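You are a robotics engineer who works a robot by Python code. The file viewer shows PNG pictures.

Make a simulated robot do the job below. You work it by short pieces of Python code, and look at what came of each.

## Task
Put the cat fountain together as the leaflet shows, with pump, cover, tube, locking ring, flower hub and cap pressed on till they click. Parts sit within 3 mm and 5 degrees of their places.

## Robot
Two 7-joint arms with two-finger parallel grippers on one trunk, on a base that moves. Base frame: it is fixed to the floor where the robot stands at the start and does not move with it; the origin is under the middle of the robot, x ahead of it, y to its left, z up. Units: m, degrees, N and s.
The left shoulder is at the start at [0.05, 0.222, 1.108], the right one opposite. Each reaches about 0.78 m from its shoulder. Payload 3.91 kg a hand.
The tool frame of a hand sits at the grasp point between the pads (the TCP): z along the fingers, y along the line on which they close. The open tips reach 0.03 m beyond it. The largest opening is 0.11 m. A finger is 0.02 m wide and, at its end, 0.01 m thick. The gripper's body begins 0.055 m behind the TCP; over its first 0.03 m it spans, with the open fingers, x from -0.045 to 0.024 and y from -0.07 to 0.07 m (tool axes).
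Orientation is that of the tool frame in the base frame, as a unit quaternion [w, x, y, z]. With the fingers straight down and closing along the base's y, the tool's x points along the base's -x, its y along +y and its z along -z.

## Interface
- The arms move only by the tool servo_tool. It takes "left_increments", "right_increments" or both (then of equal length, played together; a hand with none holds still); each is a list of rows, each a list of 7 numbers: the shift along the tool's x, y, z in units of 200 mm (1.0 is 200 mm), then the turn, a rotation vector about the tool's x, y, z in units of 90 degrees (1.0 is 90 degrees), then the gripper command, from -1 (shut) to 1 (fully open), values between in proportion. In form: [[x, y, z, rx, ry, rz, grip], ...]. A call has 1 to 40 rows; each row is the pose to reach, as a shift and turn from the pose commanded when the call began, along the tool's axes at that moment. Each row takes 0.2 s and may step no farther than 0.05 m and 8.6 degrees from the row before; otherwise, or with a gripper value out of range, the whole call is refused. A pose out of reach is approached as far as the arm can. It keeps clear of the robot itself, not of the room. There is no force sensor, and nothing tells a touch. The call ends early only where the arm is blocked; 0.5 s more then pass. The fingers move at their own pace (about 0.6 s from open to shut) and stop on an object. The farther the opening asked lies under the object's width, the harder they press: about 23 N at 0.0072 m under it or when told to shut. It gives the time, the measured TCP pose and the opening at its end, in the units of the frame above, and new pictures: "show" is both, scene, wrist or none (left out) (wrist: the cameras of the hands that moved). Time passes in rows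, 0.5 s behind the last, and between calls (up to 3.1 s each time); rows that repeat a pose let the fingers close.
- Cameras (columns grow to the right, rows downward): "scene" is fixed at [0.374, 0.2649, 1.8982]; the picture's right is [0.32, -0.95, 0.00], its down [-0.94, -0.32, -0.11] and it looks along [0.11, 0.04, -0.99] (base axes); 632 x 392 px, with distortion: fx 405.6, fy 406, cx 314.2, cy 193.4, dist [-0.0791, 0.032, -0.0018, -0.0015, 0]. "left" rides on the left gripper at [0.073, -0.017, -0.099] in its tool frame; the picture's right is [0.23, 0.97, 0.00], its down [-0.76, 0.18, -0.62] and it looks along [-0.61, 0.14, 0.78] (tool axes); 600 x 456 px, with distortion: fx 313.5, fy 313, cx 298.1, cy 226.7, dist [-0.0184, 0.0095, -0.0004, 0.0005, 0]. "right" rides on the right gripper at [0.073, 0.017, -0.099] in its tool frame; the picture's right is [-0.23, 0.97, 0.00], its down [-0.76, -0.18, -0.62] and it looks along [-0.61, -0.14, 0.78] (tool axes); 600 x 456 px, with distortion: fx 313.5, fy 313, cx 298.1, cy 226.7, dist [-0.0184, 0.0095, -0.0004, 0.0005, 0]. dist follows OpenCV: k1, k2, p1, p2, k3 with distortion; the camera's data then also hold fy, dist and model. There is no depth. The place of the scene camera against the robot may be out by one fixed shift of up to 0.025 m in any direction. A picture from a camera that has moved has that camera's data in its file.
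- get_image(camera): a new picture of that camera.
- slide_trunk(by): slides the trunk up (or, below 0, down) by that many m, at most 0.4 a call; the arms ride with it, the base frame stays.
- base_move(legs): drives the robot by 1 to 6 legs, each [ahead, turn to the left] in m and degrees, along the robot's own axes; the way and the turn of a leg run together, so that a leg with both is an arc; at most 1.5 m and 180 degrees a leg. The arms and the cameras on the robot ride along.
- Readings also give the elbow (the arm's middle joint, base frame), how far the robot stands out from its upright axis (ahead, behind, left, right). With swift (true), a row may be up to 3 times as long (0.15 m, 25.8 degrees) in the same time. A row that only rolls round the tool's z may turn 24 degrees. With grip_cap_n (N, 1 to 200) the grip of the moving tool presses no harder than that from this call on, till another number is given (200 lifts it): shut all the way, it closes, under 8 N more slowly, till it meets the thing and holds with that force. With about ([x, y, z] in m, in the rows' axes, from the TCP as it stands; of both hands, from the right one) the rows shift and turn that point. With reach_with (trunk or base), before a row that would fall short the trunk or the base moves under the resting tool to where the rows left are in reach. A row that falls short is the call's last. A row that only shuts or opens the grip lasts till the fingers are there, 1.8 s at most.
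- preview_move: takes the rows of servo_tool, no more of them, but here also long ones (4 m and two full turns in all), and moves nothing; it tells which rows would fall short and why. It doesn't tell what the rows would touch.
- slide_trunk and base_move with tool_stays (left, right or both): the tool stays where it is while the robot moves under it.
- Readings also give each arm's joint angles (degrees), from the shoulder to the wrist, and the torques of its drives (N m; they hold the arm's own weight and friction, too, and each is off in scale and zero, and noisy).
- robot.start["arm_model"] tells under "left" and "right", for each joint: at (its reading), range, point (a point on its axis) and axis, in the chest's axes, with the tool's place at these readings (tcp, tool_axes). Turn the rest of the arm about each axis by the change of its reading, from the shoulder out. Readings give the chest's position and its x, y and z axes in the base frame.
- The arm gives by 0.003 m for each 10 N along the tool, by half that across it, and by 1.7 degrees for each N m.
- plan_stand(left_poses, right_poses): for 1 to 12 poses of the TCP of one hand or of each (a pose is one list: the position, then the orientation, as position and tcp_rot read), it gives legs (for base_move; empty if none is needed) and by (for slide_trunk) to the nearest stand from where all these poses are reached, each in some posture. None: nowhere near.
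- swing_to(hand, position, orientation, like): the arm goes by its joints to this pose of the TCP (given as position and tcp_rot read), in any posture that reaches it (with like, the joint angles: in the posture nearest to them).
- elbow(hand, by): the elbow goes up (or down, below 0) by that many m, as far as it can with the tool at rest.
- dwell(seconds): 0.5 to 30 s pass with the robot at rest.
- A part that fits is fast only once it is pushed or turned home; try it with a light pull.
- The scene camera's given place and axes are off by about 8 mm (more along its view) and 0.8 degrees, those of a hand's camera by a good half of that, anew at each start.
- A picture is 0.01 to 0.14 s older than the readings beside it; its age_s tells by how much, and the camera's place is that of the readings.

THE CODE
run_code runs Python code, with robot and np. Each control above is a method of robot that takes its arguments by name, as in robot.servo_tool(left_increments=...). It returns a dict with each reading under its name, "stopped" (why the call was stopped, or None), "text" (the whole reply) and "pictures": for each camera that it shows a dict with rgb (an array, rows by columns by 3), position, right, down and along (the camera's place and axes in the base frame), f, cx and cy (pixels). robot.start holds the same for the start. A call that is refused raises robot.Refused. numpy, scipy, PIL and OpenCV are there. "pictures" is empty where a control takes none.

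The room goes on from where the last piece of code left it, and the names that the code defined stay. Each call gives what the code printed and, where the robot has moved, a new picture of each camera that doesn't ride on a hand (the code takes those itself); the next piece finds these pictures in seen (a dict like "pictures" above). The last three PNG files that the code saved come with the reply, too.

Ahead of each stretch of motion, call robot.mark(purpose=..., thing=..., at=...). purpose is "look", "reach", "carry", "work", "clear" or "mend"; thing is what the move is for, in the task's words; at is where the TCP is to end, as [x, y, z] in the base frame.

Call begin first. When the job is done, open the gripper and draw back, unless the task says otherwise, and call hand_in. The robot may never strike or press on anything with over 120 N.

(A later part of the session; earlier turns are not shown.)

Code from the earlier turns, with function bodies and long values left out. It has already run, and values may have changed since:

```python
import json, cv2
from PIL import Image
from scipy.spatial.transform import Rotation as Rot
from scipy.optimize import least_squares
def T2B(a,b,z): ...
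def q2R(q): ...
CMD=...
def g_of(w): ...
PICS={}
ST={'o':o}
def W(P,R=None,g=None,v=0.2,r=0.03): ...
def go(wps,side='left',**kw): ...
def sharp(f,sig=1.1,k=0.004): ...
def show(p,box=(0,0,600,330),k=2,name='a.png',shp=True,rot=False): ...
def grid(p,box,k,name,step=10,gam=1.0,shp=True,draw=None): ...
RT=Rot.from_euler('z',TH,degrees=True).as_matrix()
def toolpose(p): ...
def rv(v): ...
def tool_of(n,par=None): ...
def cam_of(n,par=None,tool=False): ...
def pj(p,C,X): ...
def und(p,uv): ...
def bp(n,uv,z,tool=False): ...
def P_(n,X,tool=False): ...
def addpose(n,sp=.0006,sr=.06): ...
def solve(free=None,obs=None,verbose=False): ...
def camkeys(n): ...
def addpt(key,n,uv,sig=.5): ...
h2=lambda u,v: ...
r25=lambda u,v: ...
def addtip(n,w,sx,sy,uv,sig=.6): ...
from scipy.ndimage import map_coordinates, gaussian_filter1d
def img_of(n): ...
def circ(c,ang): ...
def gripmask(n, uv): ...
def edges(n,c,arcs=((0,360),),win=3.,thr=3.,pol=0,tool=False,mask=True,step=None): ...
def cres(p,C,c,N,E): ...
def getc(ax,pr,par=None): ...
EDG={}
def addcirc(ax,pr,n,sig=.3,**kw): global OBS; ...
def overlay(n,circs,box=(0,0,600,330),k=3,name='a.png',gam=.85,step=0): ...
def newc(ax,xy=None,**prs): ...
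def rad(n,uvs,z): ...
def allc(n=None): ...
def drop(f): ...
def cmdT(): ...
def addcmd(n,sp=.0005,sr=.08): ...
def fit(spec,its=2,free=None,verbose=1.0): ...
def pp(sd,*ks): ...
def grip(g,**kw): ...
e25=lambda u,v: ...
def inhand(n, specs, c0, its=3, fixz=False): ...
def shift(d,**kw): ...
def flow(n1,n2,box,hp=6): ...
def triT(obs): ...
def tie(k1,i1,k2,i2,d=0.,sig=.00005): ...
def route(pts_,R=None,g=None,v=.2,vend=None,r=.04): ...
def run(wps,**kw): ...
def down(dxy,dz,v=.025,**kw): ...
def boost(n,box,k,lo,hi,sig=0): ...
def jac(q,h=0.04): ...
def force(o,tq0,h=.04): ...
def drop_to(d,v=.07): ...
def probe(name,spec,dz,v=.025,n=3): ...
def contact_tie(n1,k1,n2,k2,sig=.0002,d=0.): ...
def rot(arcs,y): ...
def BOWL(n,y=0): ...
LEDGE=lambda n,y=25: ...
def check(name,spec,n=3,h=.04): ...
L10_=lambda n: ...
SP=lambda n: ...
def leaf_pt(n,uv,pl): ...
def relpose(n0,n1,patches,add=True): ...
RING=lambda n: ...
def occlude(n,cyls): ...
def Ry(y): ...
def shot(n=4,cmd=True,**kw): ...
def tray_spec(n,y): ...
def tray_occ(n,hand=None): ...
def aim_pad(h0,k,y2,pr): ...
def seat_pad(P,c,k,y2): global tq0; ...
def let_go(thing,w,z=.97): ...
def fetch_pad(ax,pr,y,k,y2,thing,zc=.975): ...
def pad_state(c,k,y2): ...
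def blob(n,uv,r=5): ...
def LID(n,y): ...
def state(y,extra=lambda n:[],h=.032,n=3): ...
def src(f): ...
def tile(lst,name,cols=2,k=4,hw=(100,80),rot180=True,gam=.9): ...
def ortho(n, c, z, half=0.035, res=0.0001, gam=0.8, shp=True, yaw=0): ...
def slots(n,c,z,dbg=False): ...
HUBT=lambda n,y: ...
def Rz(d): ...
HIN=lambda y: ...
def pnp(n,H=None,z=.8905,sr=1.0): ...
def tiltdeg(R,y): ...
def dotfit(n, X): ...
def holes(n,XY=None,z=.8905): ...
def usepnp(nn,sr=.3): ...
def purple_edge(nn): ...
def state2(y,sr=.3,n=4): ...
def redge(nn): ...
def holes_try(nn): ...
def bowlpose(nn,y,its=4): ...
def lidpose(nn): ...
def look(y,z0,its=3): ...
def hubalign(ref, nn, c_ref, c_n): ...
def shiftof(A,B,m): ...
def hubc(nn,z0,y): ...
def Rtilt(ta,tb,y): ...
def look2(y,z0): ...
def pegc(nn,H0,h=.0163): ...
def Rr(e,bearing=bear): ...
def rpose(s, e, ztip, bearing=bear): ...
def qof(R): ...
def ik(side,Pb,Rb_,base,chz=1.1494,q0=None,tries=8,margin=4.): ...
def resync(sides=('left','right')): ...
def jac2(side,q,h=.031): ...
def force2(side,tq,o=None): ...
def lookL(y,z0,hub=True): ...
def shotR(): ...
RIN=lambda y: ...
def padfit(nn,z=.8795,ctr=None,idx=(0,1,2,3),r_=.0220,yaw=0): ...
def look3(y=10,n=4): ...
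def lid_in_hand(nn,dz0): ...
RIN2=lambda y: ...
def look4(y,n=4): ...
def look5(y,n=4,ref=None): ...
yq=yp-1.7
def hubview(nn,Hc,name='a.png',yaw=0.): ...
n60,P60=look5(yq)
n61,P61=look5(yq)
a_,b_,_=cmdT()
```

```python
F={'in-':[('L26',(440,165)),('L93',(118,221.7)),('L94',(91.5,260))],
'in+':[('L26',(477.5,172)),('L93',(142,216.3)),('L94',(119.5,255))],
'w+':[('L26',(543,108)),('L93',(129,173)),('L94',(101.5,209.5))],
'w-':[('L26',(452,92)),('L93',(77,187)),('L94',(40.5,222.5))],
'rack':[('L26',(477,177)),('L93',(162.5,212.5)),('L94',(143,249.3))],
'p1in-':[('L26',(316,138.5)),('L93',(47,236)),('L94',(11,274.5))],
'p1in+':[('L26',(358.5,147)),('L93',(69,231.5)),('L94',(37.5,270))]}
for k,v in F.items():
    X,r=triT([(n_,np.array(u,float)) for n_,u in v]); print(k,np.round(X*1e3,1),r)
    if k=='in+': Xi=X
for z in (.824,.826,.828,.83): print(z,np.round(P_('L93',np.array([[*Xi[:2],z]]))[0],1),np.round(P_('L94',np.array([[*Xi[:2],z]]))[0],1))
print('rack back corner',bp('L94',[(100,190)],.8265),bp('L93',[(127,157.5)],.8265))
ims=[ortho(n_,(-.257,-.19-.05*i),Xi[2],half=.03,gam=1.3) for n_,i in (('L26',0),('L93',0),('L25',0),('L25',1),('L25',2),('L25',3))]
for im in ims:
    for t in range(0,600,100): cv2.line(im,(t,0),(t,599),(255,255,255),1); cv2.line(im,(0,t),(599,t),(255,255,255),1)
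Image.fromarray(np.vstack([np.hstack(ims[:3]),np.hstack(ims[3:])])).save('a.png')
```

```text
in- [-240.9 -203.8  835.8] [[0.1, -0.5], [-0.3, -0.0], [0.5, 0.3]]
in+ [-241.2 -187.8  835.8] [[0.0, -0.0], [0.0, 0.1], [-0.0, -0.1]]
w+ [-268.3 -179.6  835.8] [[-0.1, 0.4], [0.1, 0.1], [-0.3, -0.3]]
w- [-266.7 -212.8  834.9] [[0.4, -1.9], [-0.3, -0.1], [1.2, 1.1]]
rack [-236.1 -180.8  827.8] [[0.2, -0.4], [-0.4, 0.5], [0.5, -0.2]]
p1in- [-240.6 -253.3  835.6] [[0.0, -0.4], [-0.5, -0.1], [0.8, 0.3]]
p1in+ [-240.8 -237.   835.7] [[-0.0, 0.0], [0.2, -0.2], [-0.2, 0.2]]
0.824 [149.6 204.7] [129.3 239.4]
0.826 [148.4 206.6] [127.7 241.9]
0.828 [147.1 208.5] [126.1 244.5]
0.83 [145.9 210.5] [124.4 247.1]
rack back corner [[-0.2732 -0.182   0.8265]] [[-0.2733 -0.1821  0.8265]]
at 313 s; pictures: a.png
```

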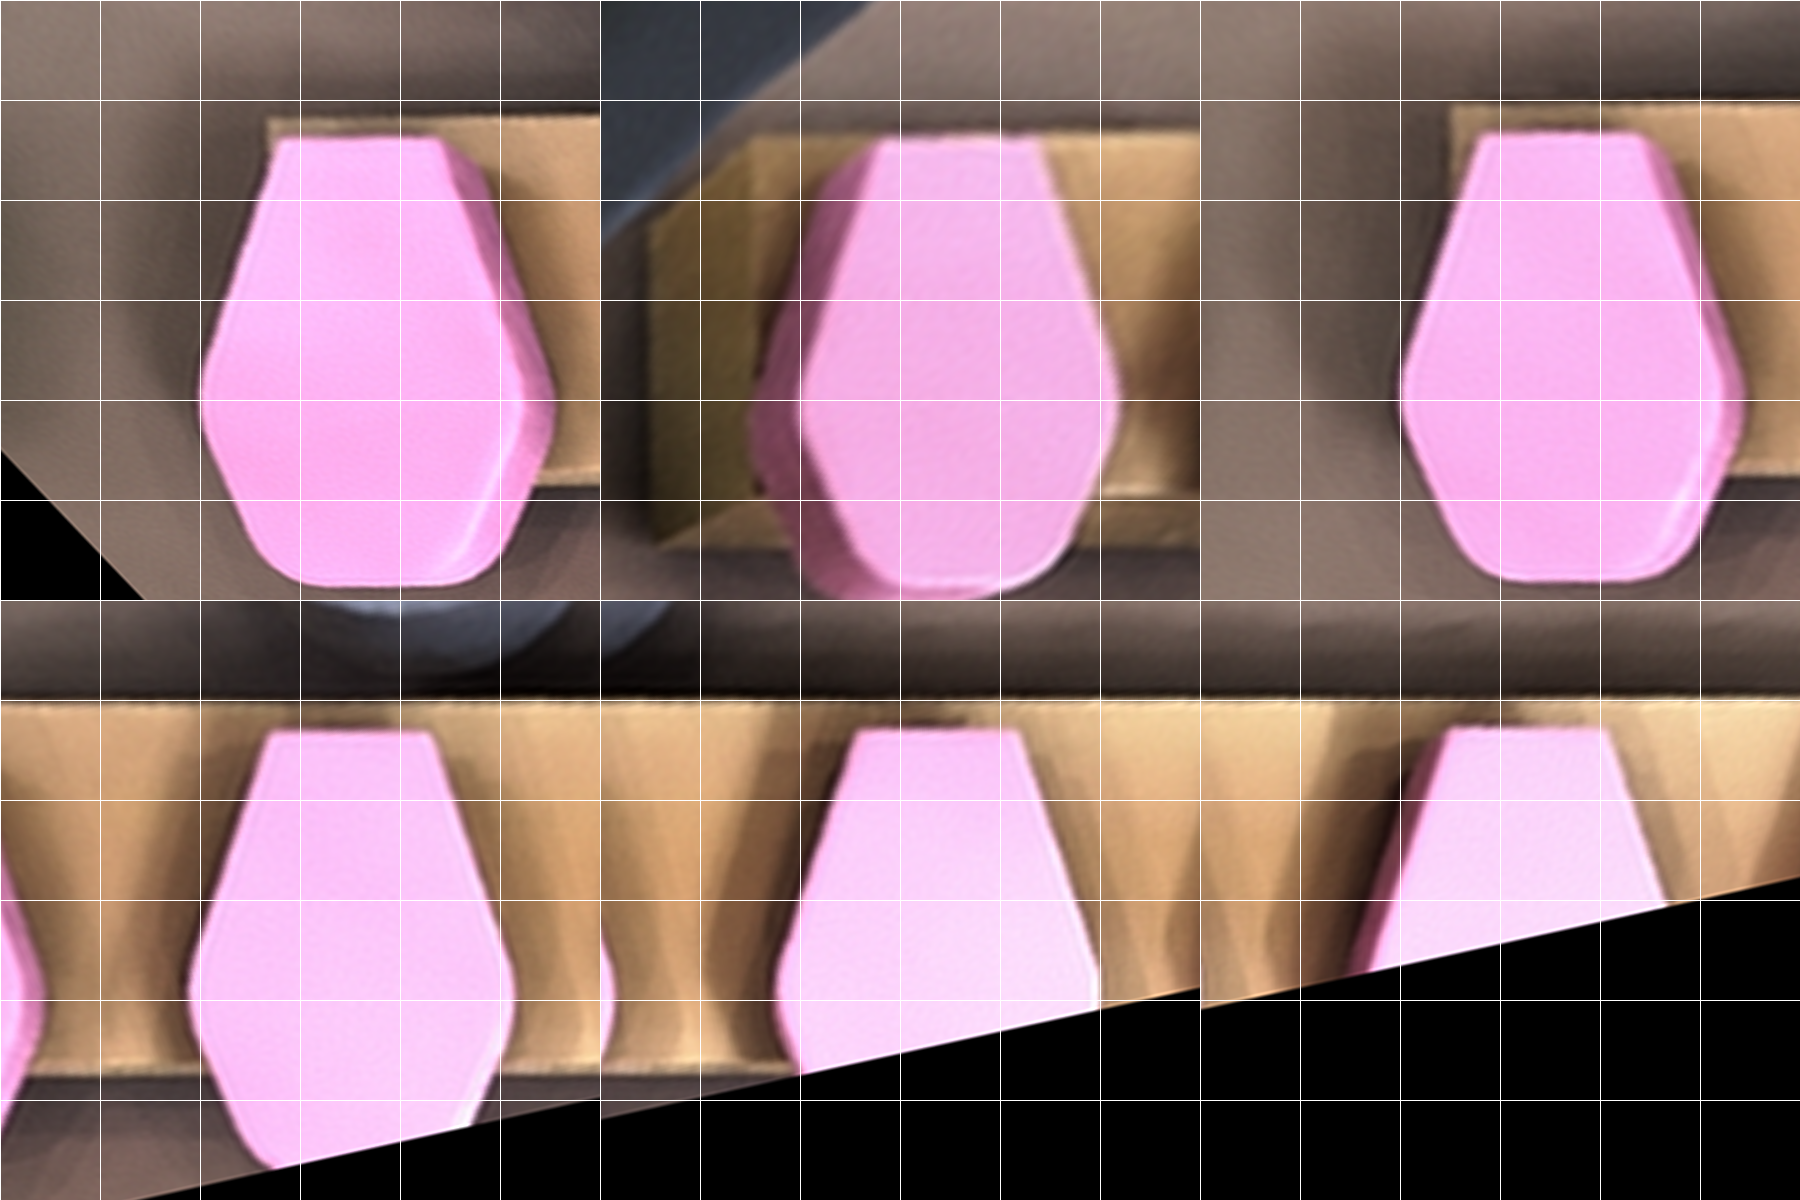

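```python
from scipy.spatial import ConvexHull
SH=np.array([45.,8.2,26.,16.7,8.6,8.,7.,7.5])   # length, inner half width, x of widest, its half width, tip half width, radii, thickness (mm)
def outline(sh,ins=0.):
    L,w0,x1,w1,w2,r1,r2,t=sh
    V=np.array([(0,-w0),(x1,-w1),(L,-w2),(L,w2),(x1,w1),(0,w0)]); rs=[.9,r1,r2,r2,r1,.9]; out=[]
    for i in range(6):
        p,a,b=V[i],V[i-1],V[(i+1)%6]; u=(p-a)/np.linalg.norm(p-a); v=(b-p)/np.linalg.norm(b-p)
        n1=np.array([u[1],-u[0]]); n2=np.array([v[1],-v[0]]); r=rs[i]; c=p-r*(n1+n2)/(1+n1@n2)
        a1=np.arctan2(n1[1],n1[0]); da=np.arccos(np.clip(n1@n2,-1,1))
        for s in np.linspace(0,1,7): out.append(c+max(r-ins,0)*np.array([np.cos(a1+s*da),np.sin(a1+s*da)]))
    return np.array(out)
def petal3d(x,sh=None):
    # x: inner end's top centre (a,b,z), outward bearing (deg), droop (deg), roll (deg)
    sh=SH if sh is None else sh; t=sh[7]
    pts=np.vstack([np.c_[outline(sh,i),np.full(42,z)] for i,z in ((.8,0),(.23,-.23),(0,-.8),(0,-t+.8),(.23,-t+.23),(.8,-t))])*1e-3
    return np.array(x[:3])+pts@Rot.from_euler('ZYX',x[3:6],degrees=True).as_matrix().T
def sil(n,x,sh=None):
    uv=P_(n,petal3d(x,sh)); return uv[ConvexHull(uv).vertices]
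def sdist(poly,E):
    a=poly; b=np.roll(poly,-1,0); d=b-a; ln=np.linalg.norm(d,axis=1); ok=ln>1e-6; nn=np.c_[d[ok,1],-d[ok,0]]/ln[ok,None]
    return ((E[:,None]-a[ok])*nn).sum(2).max(1)
def pinkedges(n,x,win=4.,sh=None):
    poly=sil(n,x,sh); im=img_of(n); d=np.roll(poly,-1,0)-poly; ln=np.linalg.norm(d,axis=1); cum=np.r_[0,np.cumsum(ln)]; E=[]
    ss=np.arange(-win-1,win+1.01,.25)
    for s in np.arange(0,cum[-1],2.5):
        k=min(np.searchsorted(cum,s,'right')-1,len(ln)-1); t=d[k]/max(ln[k],1e-9); u=poly[k]+t*(s-cum[k]); nn=np.array([t[1],-t[0]])
        if not(5<u[0]<594 and 5<u[1]<450) or gripmask(n,np.array([u,u+3*nn])).any(): continue
        pf=0
        for o_ in (-1,0,1):
            q=u+ss[:,None]*nn+o_*t; pf=pf+np.stack([map_coordinates(im[...,ch],[q[:,1],q[:,0]],order=1,mode='nearest') for ch in range(3)],1)/3
        pk=(pf[:,0]+pf[:,2]-2*pf[:,1]); 
        if pk[:6].mean()<25 or pk[-4:].mean()>pk[:6].mean()*.6: continue
        g=gaussian_filter1d(pf,2.,axis=0,order=1,mode='nearest')*4; gp=-(g[:,0]+g[:,2]-2*g[:,1]); k0=4+np.argmax(gp[4:-4])
        gm=np.linalg.norm(g,axis=1); lo,hi=max(k0-4,1),min(k0+5,len(ss)-1); k=lo+np.argmax(gm[lo:hi])
        if gm[k]<gm[k-1] or gm[k]<gm[k+1] or gm[k]<8: continue
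        den=gm[k-1]-2*gm[k]+gm[k+1]; dk=.5*(gm[k-1]-gm[k+1])/den if den<0 else 0
        E.append(u+(ss[k]+dk*.25)*nn)
    return np.array(E).reshape(-1,2)
def fitpetal(n,x0,sig=(.003,.003,.0004,3,.3,.3),wins=(6,3,2),verbose=True):
    x0=np.array(x0,float); x=x0.copy(); sig=np.array(sig,float)
    for w_ in wins:
        E=pinkedges(n,x,w_)
        so=least_squares(lambda x:np.r_[sdist(sil(n,x),E)/.3/max(1,np.sqrt(len(E)/30)),(x-x0)/sig],x,loss='soft_l1',x_scale=[.001]*3+[1]*3); x=so.x
    r=sdist(sil(n,x),E); EDG[('p','petal',0,n)]=E
    if verbose: print(n,'petal',np.round(x[:3]*1e3,2),np.round(x[3:],2),len(E),'mean',round(r.mean(),2),'rms',round(r.std(),2))
    return x
X0=[np.array([-.2408,-.1959-.049*i,.8358,180,0,0]) for i in range(5)]
views=[('L26',0),('L27',0),('L25',0),('L93',0),('L94',0),('L26',1),('L25',1),('L93',1),('L26',2),('L25',2)]
xs={v:X0[v[1]].copy() for v in views}; SH0=SH.copy()
for w_ in (4,2.5,2):
    Es={v:pinkedges(v[0],xs[v],w_) for v in views}
    def f(p):
        sh=p[:8]; out=[(sh-SH0)/np.array([1,1,1,1,1,3,3,.7])]
        for j,v in enumerate(views):
            x=X0[v[1]].copy(); x[:2]+=p[9+2*j:11+2*j]*1e-3; x[2]+=p[8]*1e-3; xs[v]=x
            out+= [sdist(sil(v[0],x,sh),Es[v])/.3/2,p[9+2*j:11+2*j]/.4]
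        return np.concatenate(out)
    p0=np.r_[SH,0,np.zeros(2*len(views))] if w_==4 else so.x
    so=least_squares(f,p0,loss='soft_l1',max_nfev=15); f(so.x); SH=so.x[:8].copy()
print(np.round(SH,2),'dz',so.x[8],np.round(so.x[9:].reshape(-1,2),2).tolist())
for v in views: r=sdist(sil(v[0],xs[v]),Es[v]); print(v,len(r),round(r.mean(),2),round(r.std(),2))
def petalview(n,xl,box=None,k=5,name='a.png',extra=[]):
    dr=[]
    for x in xl:
        poly=sil(n,x); dr.append((np.vstack([poly+(np.roll(poly,-1,0)-poly)*t for t in (0,.25,.5,.75)]),(0,0,255)))
    if ('p','petal',0,n) in EDG: dr.append((EDG[('p','petal',0,n)],(0,255,0)))
    if box is None:
        c=sil(n,xl[0]).mean(0); x0=int(np.clip(c[0]-100,0,400)); y0=int(np.clip(c[1]-90,0,276)); box=(x0,y0,x0+200,y0+180)
    return grid(PICS[n],box,k,name,step=0,draw=dr+extra)
Image.fromarray(np.hstack([petalview('L26',[xs[('L26',0)]],k=4,name=None),petalview('L94',[xs[('L94',0)]],k=4,name=None)])).save('a.png')
```

```text
[44.98  8.02 26.81 17.02  9.09 12.63  8.32  7.87] dz 0.4747063821143576 [[0.09, -0.16], [0.17, -0.26], [0.59, -0.16], [-0.17, 0.08], [-0.45, 0.22], [0.36, -0.21], [0.74, -0.07], [0.11, 0.03], [0.7, -0.3], [0.94, -0.01]]
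('L26', 0) 162 0.0 0.21
('L27', 0) 163 -0.2 0.21
('L25', 0) 118 -0.09 0.19
('L93', 0) 75 0.04 0.19
('L94', 0) 104 0.23 0.2
('L26', 1) 136 0.13 0.11
('L25', 1) 96 0.06 0.11
('L93', 1) 69 0.07 0.34
('L26', 2) 102 -0.03 0.38
('L25', 2) 76 -0.07 0.24
at 313 s; pictures: a.png
```

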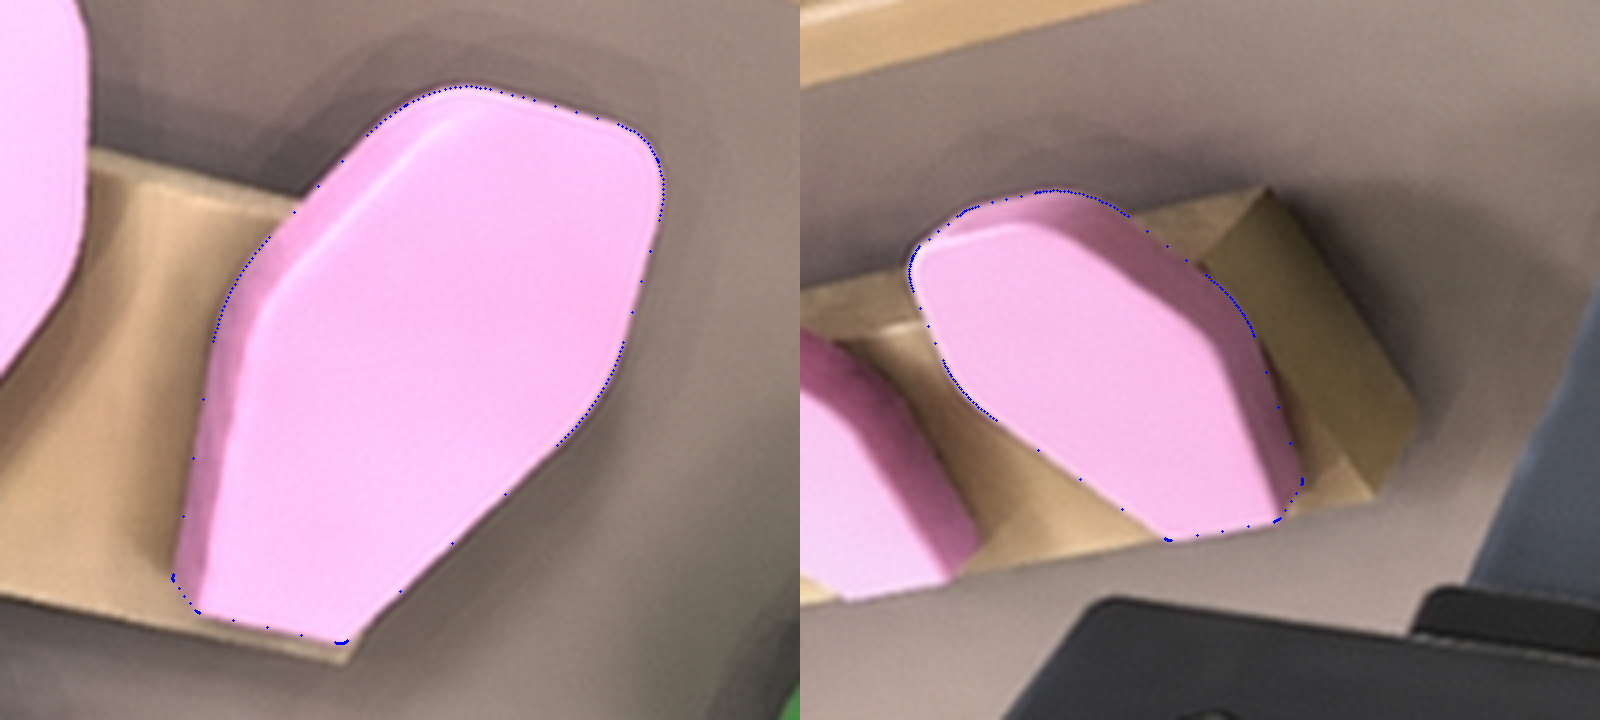

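```python
PZ=.8360; XG=.0265
X0=[np.array([-.2407,-.1959-.049*i,PZ,180,0,0]) for i in range(5)]
def to_petal(i,yg=0.,first_up=1.003,ymid=None):
    c=cmdT(); g=X0[i][:2]-np.array([XG,0]); y0=float(tiltdeg(RT.T@CMD['left'][1],0)[2]) if ymid is None else ymid
    robot.mark(purpose='reach',thing='petal',at=list(map(float,T2B(*g,.8594))))
    m=c[:2]*.35+g*.65
    return [W(T2B(c[0],c[1],first_up),None,None,v=.15,r=.014),W(T2B(*m,.975),Ry(y0+(yg-y0)*.7),g_of(.038),v=.2,r=.06),W(T2B(*g,.91),Ry(yg),v=.18,r=.022),W(T2B(*g,.880),Ry(yg),v=.1)]
run(to_petal(0))
n62=shot(4,cmd=False); P=tool_of(n62)[0]; print(P,cmdT())
x=fitpetal(n62,X0[0]); x1=fitpetal(n62,X0[1])
petalview(n62,[x,x1],box=(100,30,420,270),k=4);
```

```text
t 316.3 stopped None | T [-0.2664 -0.1956  0.8775] err mm [ 0.6  0.6 -2.5] deg [ 0.34  0.06 -0.31] w 0.037
   q [36.2, 61.1, -50.2, 135.0, 66.7, -99.4, 95.5] tq [6.27, 5.33, 4.97, 2.78, 0.1, 0.12, -0.08] elbow [-0.26  0.09  1.03] chest z 1.1493
["left joints allow a turn about the tool's z of: [270.0, -80.0]"]
[-0.2662 -0.1961  0.8778] [-0.2672 -0.1959  0.88  ]
L157 petal [-239.94 -196.76  835.87] [179.91  -0.03   0.06] 82 mean -0.01 rms 0.14
L157 petal [-239.78 -245.55  835.86] [180.13  -0.03  -0.03] 68 mean -0.01 rms 0.11
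at 316 s; pictures: scene, a.png
```

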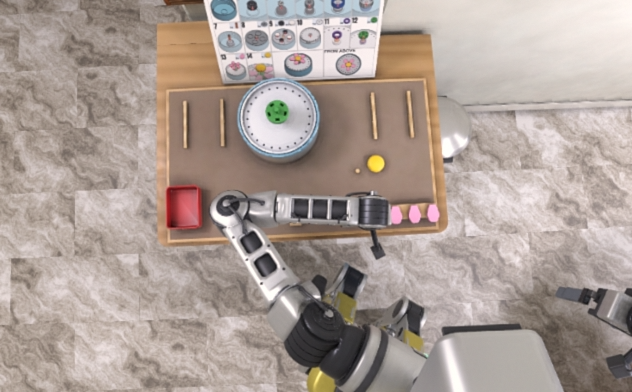

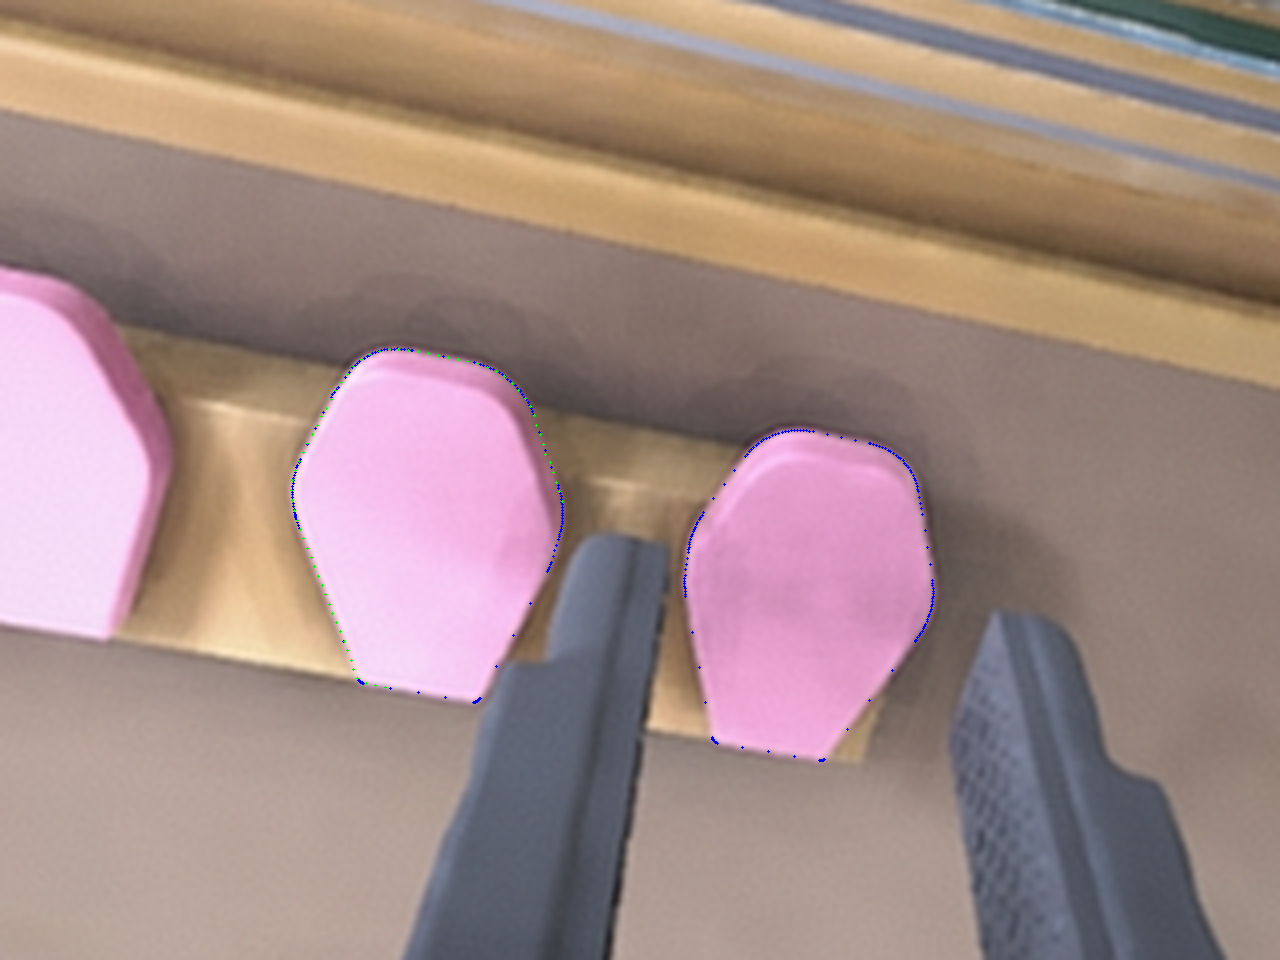

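```python
def rel_petal(nn,i,others=(),yg=0):
    # the petal's place relative to the TCP; the height from the apparent sizes of all petals in view and the reading
    P=tool_of(nn)[0]; xs_=[fitpetal(nn,X0[j],sig=(.004,.004,.002,3,.05,.05)) for j in (i,)+tuple(others)]
    dz=np.mean([x[2]-PZ for x in xs_])*.7
    x=fitpetal(nn,np.r_[xs_[0][:2],PZ+dz,180,0,0],sig=(.004,.004,.00005,3,.05,.05))
    return x[:3]-P,x[3]
rp,bea=rel_petal(n62,0,(1,)); print(np.round(rp*1e3,2),bea)
ZG=.0236   # petal's top below the TCP in the grip
d=np.r_[rp[0]-XG,rp[1],rp[2]+ZG]; print(d)
drop_to(d,v=.06)
n63=shot(4,cmd=False); rp,bea=rel_petal(n63,0,(1,)); print(np.round(rp*1e3,2),bea)
grip(-1)
n64=shot(4,cmd=False); rp,bea=rel_petal(n64,0,(1,)); print(np.round(rp*1e3,2),bea)
petalview(n64,[np.r_[tool_of(n64)[0]+rp,bea,0,0]],box=(100,30,420,270),k=4);
```

```text
L157 petal [-239.91 -196.75  835.81] [179.91  -0.     0.  ] 82 mean 0.0 rms 0.14
L157 petal [-239.73 -245.59  835.75] [180.11  -0.    -0.  ] 68 mean 0.0 rms 0.11
L157 petal [-239.93 -196.75  835.84] [179.92  -0.     0.  ] 82 mean -0.01 rms 0.14
[ 26.31  -0.63 -41.95] 179.9154446236549
[-0.0002 -0.0006 -0.0184]
t 317.4 stopped None | T [-0.2678 -0.1959  0.8601] err mm [-0.7  0.4 -1.5] deg [ 0.32  0.18 -0.31] w 0.037
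   q [34.1, 60.6, -51.8, 133.6, 63.4, -97.2, 94.7] tq [6.67, 5.21, 4.86, 3.08, 0.09, 0.04, -0.08] elbow [-0.26  0.09  1.02] chest z 1.1493
["left joints allow a turn about the tool's z of: [270.0, -90.0]"]
L158 petal [-239.95 -196.05  835.99] [180.17   0.    -0.  ] 78 mean -0.01 rms 0.18
L158 petal [-239.47 -245.38  835.35] [179.86   0.     0.  ] 64 mean 0.0 rms 0.12
L158 petal [-239.82 -196.02  835.78] [180.18   0.01  -0.  ] 78 mean 0.05 rms 0.18
[ 27.12   0.48 -23.95] 180.17902105520534
t 317.9 stopped None | T [-0.2678 -0.1958  0.8601] err mm [-0.7  0.5 -1.5] deg [0.2  0.16 0.16] w 0.0312
   q [34.0, 60.6, -51.8, 133.6, 63.3, -97.2, 95.2] tq [6.3, 4.75, 4.7, 2.76, 0.03, 0.02, -0.07] elbow [-0.26  0.09  1.02] chest z 1.1493
["left joints allow a turn about the tool's z of: [270.0, -90.0]"]
L159 petal [-240.16 -195.55  836.46] [180.05  -0.    -0.  ] 53 mean 0.0 rms 0.14
L159 petal [-240.2  -244.07  836.12] [180.29   0.    -0.  ] 69 mean -0.01 rms 0.17
L159 petal [-240.01 -195.48  836.21] [180.14   0.01  -0.  ] 52 mean 0.06 rms 0.13
[ 27.34   0.27 -23.71] 180.1370204988876
at 318 s; pictures: scene, a.png
```

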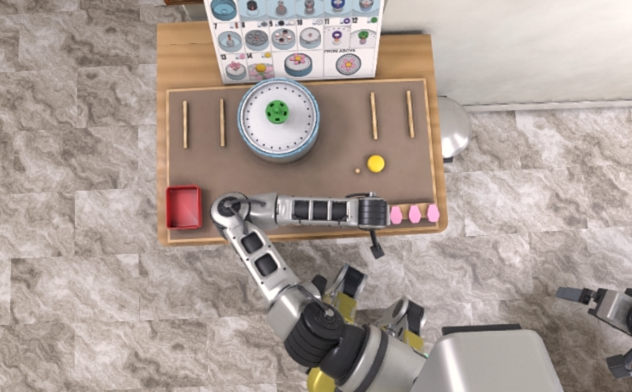

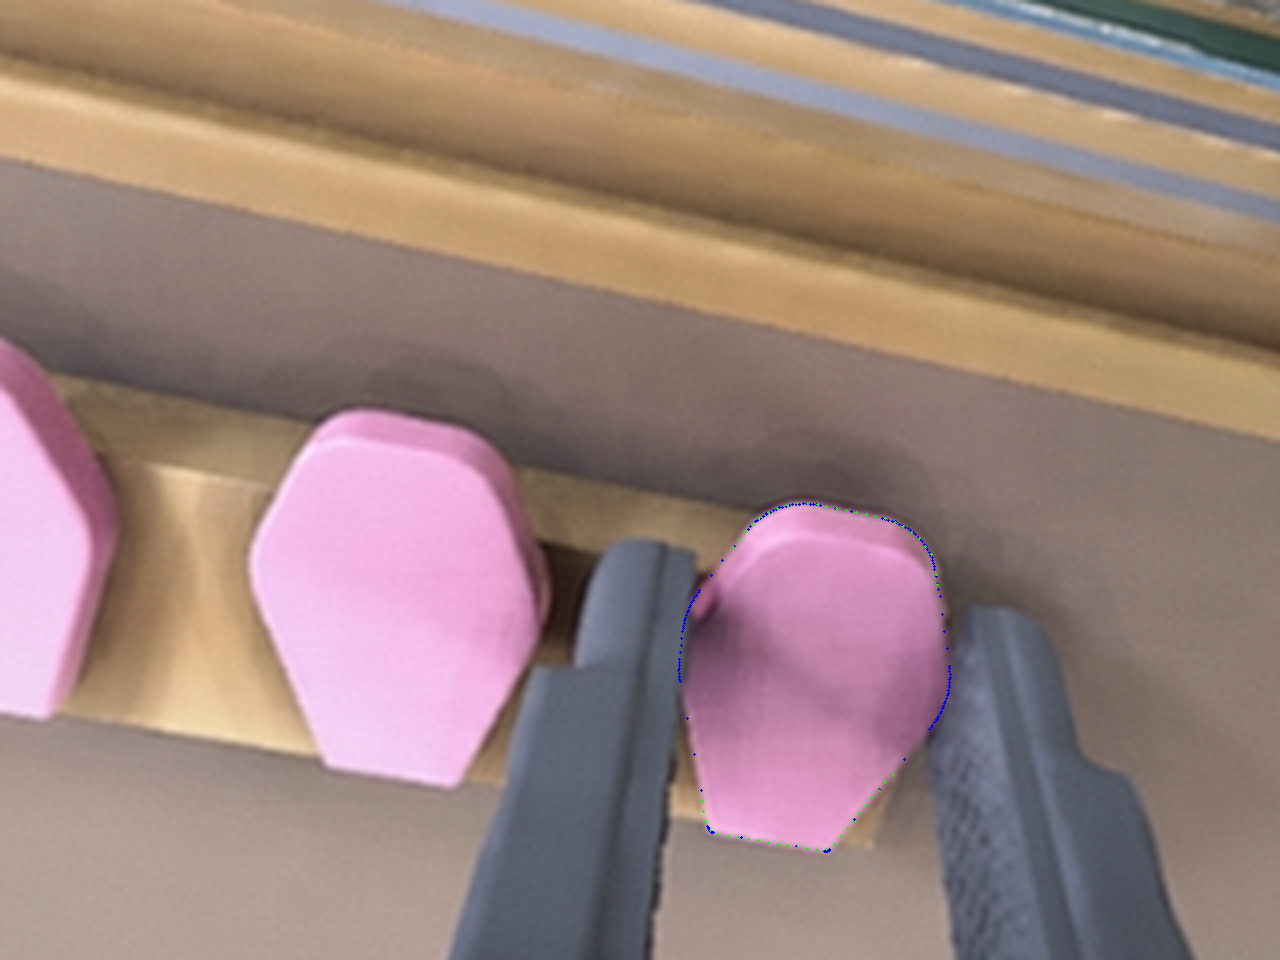

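```python
c=cmdT(); RP0=rp.copy()
robot.mark(purpose='carry',thing='petal',at=list(map(float,T2B(-.049,-.003,.972))))
run([W(T2B(c[0],c[1],c[2]+.034),None,v=.06,r=.014),W(T2B(-.228,-.163,.922),None,v=.15)])
n65=shot(6,cmd=False); P=tool_of(n65)[0]
xh=fitpetal(n65,np.r_[P+RP0,180,0,0],sig=(.002,.002,.0002,3,.5,.2)); print(np.round((xh[:3]-P)*1e3,2))
x1=fitpetal(n65,X0[1],sig=(.004,.004,.002,3,.05,.05)); x2=fitpetal(n65,X0[2],sig=(.004,.004,.002,3,.05,.05))
show(PICS[n65],(0,0,600,330),2.5,'b.png')
im=ortho(n65,(-.252,-.215),.828,half=.04,gam=.9).copy()
for t in range(0,800,100): cv2.line(im,(t,0),(t,799),(255,255,255),1); cv2.line(im,(0,t),(799,t),(255,255,255),1)
Image.fromarray(im).save('a.png')
```

```text
t 319.5 stopped None | T [-0.2278 -0.1627  0.9206] err mm [ 0.1  0.4 -1.4] deg [0.07 0.25 0.16] w 0.0312
   q [38.8, 70.3, -42.5, 132.6, 77.5, -99.1, 87.2] tq [6.12, 5.98, 5.41, 1.6, -0.07, 0.06, -0.09] elbow [-0.26  0.12  1.07] chest z 1.1493
["left joints allow a turn about the tool's z of: [260.0, -90.0]"]
L160 petal [-200.39 -162.85  896.53] [180.03   0.08   0.03] 52 mean -0.06 rms 0.22
[ 27.45   0.15 -23.87]
L160 petal [-240.34 -245.55  834.81] [179.11   0.     0.  ] 82 mean -0.11 rms 0.55
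L160 petal [-239.95 -294.17  834.97] [180.26   0.    -0.  ] 73 mean -0.01 rms 0.19
at 319 s; pictures: scene, b.png, a.png
```

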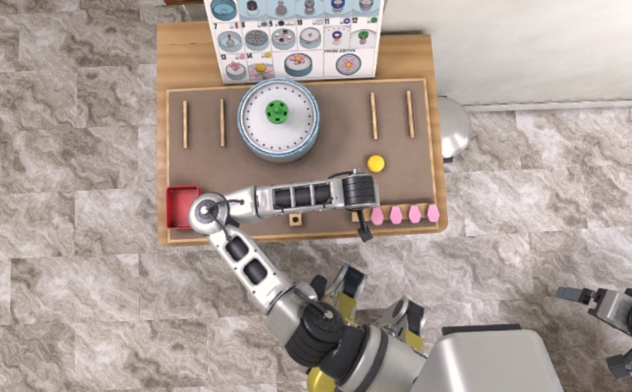

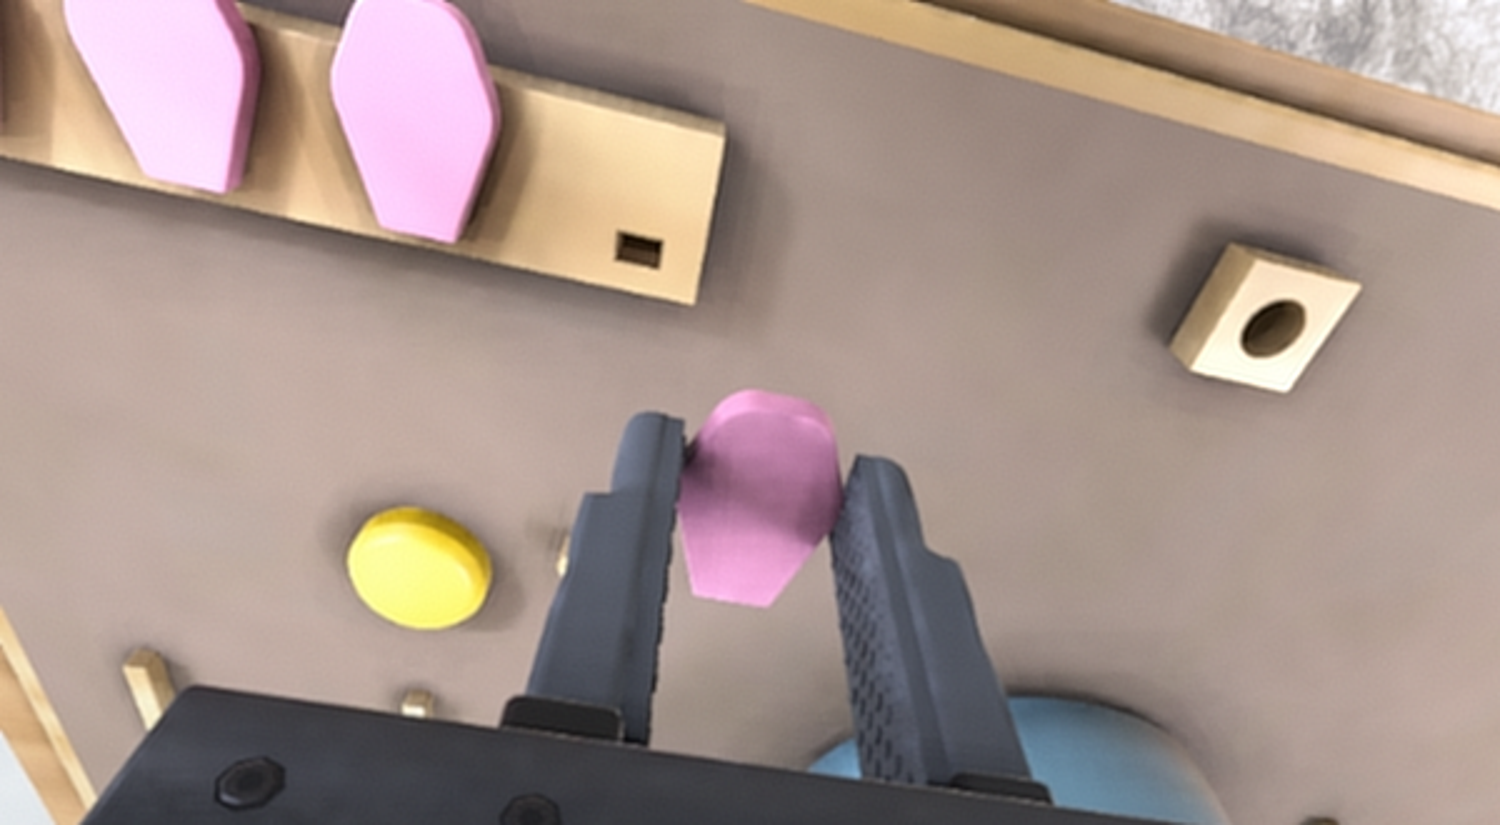

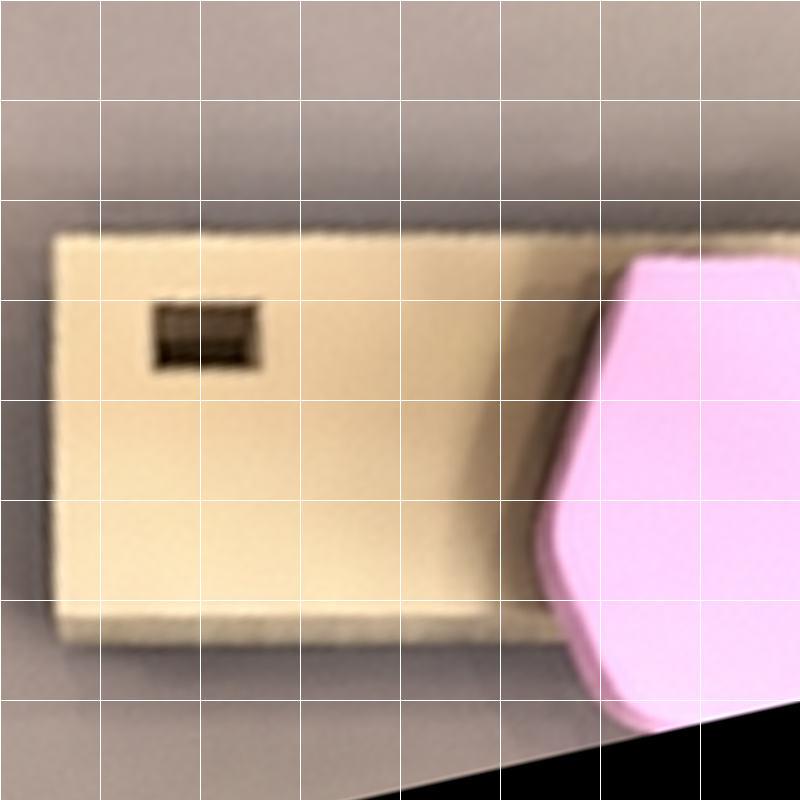

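```python
HUBC=np.array([-.00765,-.00297,.9404]); RS=.0200; TABX=.0050
def inner_target(phi): 
    u=np.array([np.cos(np.radians(phi)),np.sin(np.radians(phi))]); return HUBC[:2]+(RS-TABX)*u
def hand_rel(nn,x):
    P,R=tool_of(nn); return R.T@(x[:3]-P),R.T@Rot.from_euler('ZYX',x[3:6],degrees=True).as_matrix()
def from_hand(nn,hr):
    P,R=tool_of(nn); return np.r_[P+R@hr[0],Rot.from_matrix(R@hr[1]).as_euler('ZYX',degrees=True)]
HR=hand_rel(n65,xh)
def tab_of(x,depth=.017): return x[:3]+Rot.from_euler('ZYX',x[3:6],degrees=True).as_matrix()@np.array([TABX,0,-depth])
def wrap(a): return (a+180)%360-180
def hover_target(phi,y,HR):
    R=RT.T@Ry(y); return inner_target(phi)-(R@HR[0])[:2]
def measure(phi,y,HR,n=6):
    nn,P=look5(y,n=n); x=fitpetal(nn,from_hand(nn,HR),sig=(.002,.002,.0002,3,.4,.2))
    u=np.array([np.cos(np.radians(phi)),np.sin(np.radians(phi))]); e=tab_of(x)[:2]-(HUBC[:2]+RS*u)
    print('   in hand',np.round(hand_rel(nn,x)[0]*1e3,2),'tab error mm',np.round(e*1e3,2),'radial',round(e@u*1e3,2),'bearing error',round(wrap(x[3]-phi),2),'gap to seat',round((x[2]-.008-HUBC[2])*1e3,2))
    return nn,x,e
def hubmarks(nn):
    pts=[]
    for an in (180,108,-108,36,-36):
        u=np.array([np.cos(np.radians(an)),np.sin(np.radians(an))]); v=np.array([-u[1],u[0]])
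        for i,j in ((-1,-1),(-1,0),(-1,1),(0,1),(1,1),(1,0),(1,-1),(0,-1)): pts.append(np.r_[HUBC[:2]+(RS+i*.0031)*u+j*.0051*v,HUBC[2]])
    return [(P_(nn,np.vstack([pts,circ(np.r_[HUBC,.0278],np.arange(0,360,6.))])),(255,0,0))]
phi=180.; y=0.
tg=hover_target(phi,y,HR)+np.array([.0004,-.0003]); print(tg)
run([W(T2B(-.14,-.075,.998),Ry(y),v=.2,r=.05),W(T2B(*tg,.998),Ry(y),v=.18,r=.008),W(T2B(*tg,.9870),Ry(y),v=.06)])
tq0=np.array(ST['o']['left_joint torques'])
n66,x,e=measure(phi,y,HR)
petalview(n66,[x],box=(200,130,420,320),k=5,extra=hubmarks(n66));
```

```text
[-0.0498 -0.0033]
t 322.0 stopped None | T [-0.05   -0.0023  0.9859] err mm [-0.5  0.8 -1.1] deg [0.2  0.16 0.28] w 0.0312
   q [42.8, 83.1, -32.8, 92.0, 85.0, -100.6, 38.5] tq [7.23, 8.5, 6.44, 1.08, -0.01, -0.06, -0.03] elbow [-0.29  0.16  1.13] chest z 1.1493
["left joints allow a turn about the tool's z of: [210.0, -130.0]"]
L161 tool (lid frame) [-49.54  -3.2  986.73] tilt [0.36 0.01 0.28] 16 0.04 cmd [-49.78  -3.28 987.  ] true-cmd [ 0.24  0.08 -0.27] F [0. 0. 0.] w 0.0312
L161 petal [-21.88  -2.67 963.05] [-179.58    0.24   -0.15] 52 mean 0.04 rms 0.18
   in hand [-27.67   0.24  23.68] tab error mm [0.84 0.31] radial -0.84 bearing error 0.42 gap to seat 14.65
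at 322 s; pictures: scene, a.png
```

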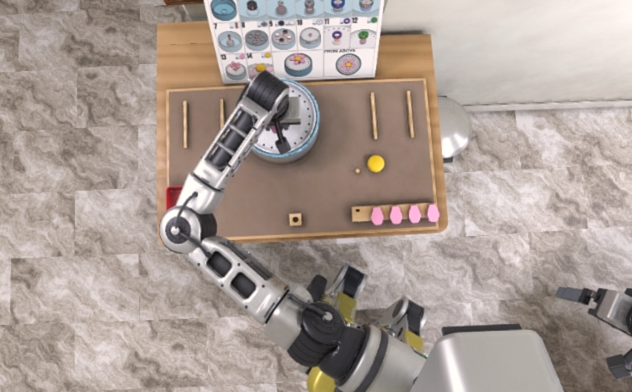

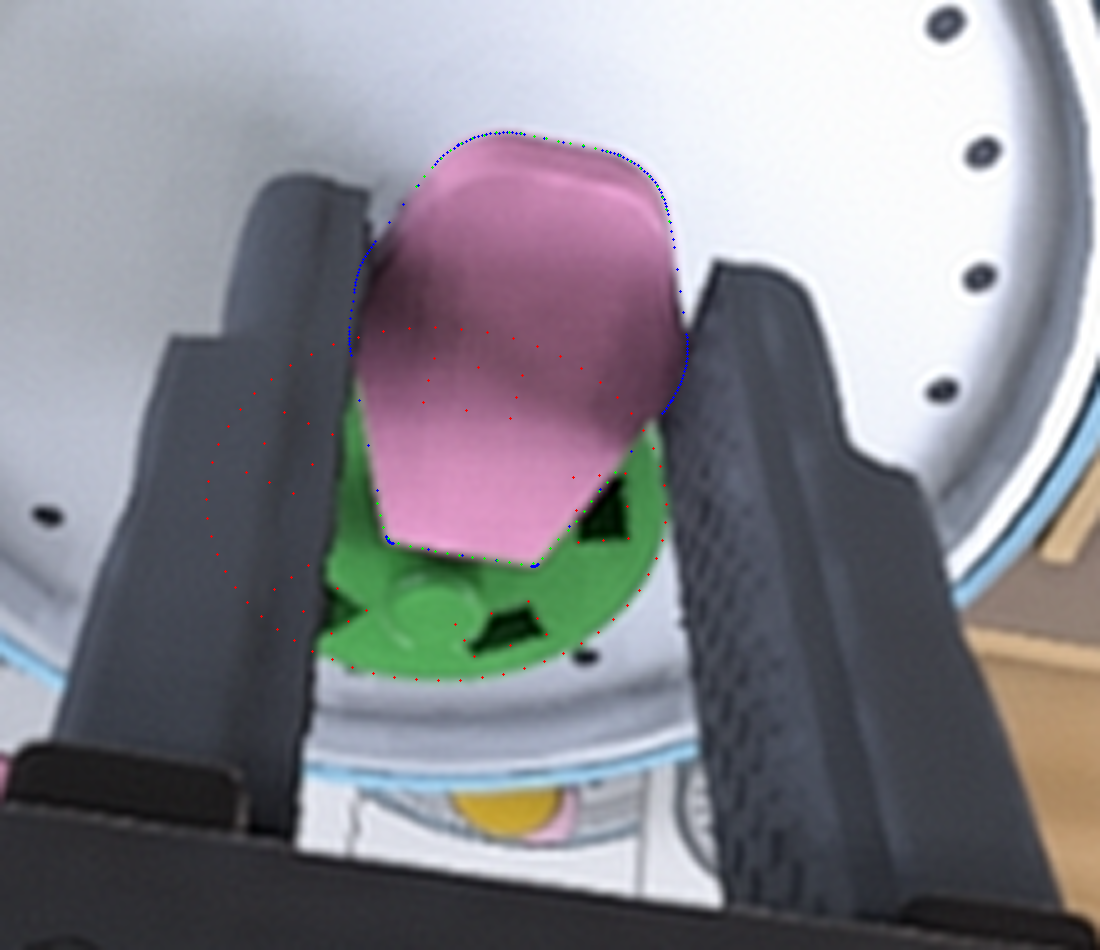

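```python
def correct(e,dz,y,dyaw=0.,v=.025):
    c=cmdT(); return go([W(T2B(c[0]-e[0],c[1]-e[1],c[2]+min(0,dz)*.22),Ry(y+dyaw),v=v,r=.0008),W(T2B(c[0]-e[0],c[1]-e[1],c[2]+dz),Ry(y+dyaw),v=v)])
# a turn of the hand about its own axis also swings the tab, 22.5 mm away
def swing(phi,dyaw): 
    u=np.array([np.cos(np.radians(phi)),np.sin(np.radians(phi))]); return (Rz(dyaw)-np.eye(2))@(-.0225*u)
dy=-.4
correct(e+swing(phi,dy),-.0088,y,dy); y+=dy
n67,x,e=measure(phi,y,HR)
petalview(n67,[x],box=(200,130,420,320),k=4,extra=hubmarks(n67));
```

```text
t 322.9 stopped None | T [-0.0505 -0.0039  0.9773] err mm [ 0.3 -0.4 -0.9] deg [0.32 0.18 0.09] w 0.0312
   q [41.4, 83.6, -33.4, 92.5, 85.3, -98.6, 38.3] tq [6.65, 9.32, 6.3, 1.05, 0.14, -0.04, -0.06] elbow [-0.29  0.16  1.13] chest z 1.1493
["left joints allow a turn about the tool's z of: [210.0, -130.0]"]
L162 tool (lid frame) [-50.42  -3.44 977.72] tilt [0.34 0.03 0.19] 16 0.04 cmd [-50.63  -3.43 978.2 ] true-cmd [ 0.2  -0.   -0.48] F [0.4 0.3 0.3] w 0.0312
L162 petal [-22.73  -3.22 953.99] [179.82   0.33  -0.1 ] 52 mean 0.02 rms 0.13
   in hand [-27.71   0.17  23.72] tab error mm [ 0.02 -0.21] radial -0.02 bearing error -0.18 gap to seat 5.59
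at 323 s; pictures: scene, a.png
```

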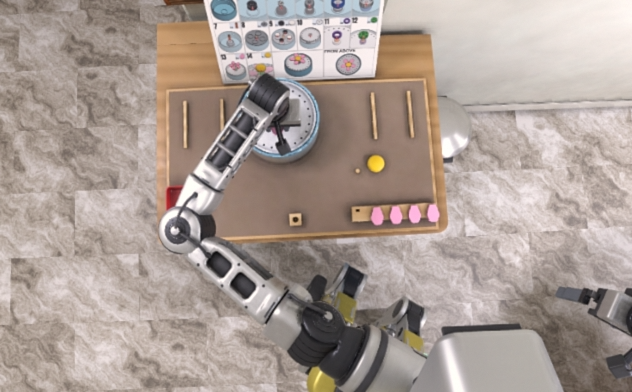

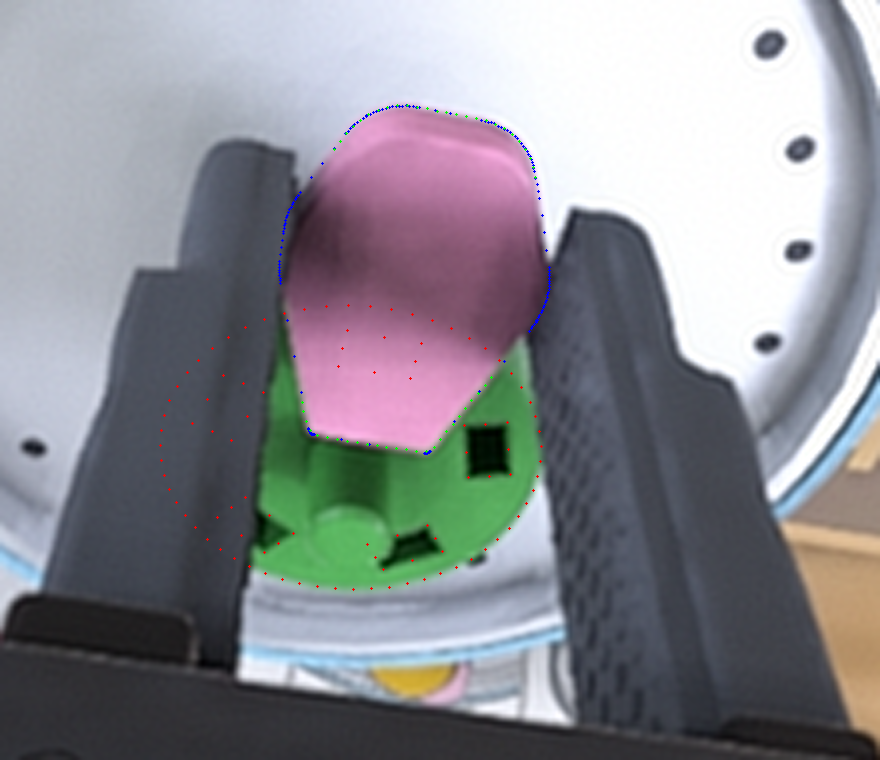

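```python
shift([0,.0001,-.0056],v=.02)
n68,x,e=measure(phi,y,HR,n=4)
assert abs(e).max()<.001 and x[2]-.008-HUBC[2]<.0012
let_go('petal',.040,1.003)
n69,P=look5(y,n=6); xp=fitpetal(n69,x,sig=(.002,.002,.0005,3,4,2))
PLACED={180:xp}; print('inner end from its place',np.round((xp[:2]-inner_target(phi))*1e3,2),'height',round((xp[2]-.008-HUBC[2])*1e3,2))
petalview(n69,[xp],box=(200,130,420,320),k=4,extra=hubmarks(n69));
```

```text
t 323.8 stopped None | T [-0.0506 -0.003   0.9719] err mm [-0.1  0.3 -0.7] deg [0.3  0.29 0.09] w 0.0312
   q [40.7, 83.6, -33.7, 92.5, 85.3, -97.6, 38.2] tq [6.08, 9.6, 6.28, 0.91, 0.09, 0.07, -0.11] elbow [-0.28  0.16  1.13] chest z 1.1493
["left joints allow a turn about the tool's z of: [210.0, -130.0]"]
L163 tool (lid frame) [-50.35  -3.4  972.25] tilt [0.33 0.03 0.19] 16 0.05 cmd [-50.63  -3.33 972.6 ] true-cmd [ 0.28 -0.07 -0.35] F [-0.2  0.4  1.1] w 0.0312
L163 petal [-22.67  -3.18 948.47] [179.85   0.26  -0.1 ] 52 mean 0.01 rms 0.12
   in hand [-27.69   0.19  23.76] tab error mm [ 0.06 -0.17] radial -0.06 bearing error -0.15 gap to seat 0.07
t 324.3 stopped None | T [-0.0506 -0.003   0.9718] err mm [-0.1  0.4 -0.8] deg [0.3  0.29 0.09] w 0.0401
   q [40.7, 83.7, -33.7, 92.5, 85.3, -97.5, 38.2] tq [6.51, 9.09, 6.37, 0.88, 0.0, -0.04, -0.04] elbow [-0.28  0.16  1.13] chest z 1.1493
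["left joints allow a turn about the tool's z of: [210.0, -130.0]"]
L164 tool (lid frame) [-50.37  -3.35 972.13] tilt [0.35 0.07 0.19] 16 0.05 cmd [-50.63  -3.33 972.6 ] true-cmd [ 0.25 -0.01 -0.47] F [-0.1 -0.1  0.6] w 0.0401
L164 petal [-22.99  -3.11 949.12] [179.71   5.09  -0.34] 86 mean 0.01 rms 0.19
inner end from its place [-0.34 -0.14] height 0.72
at 324 s; pictures: scene, a.png
```

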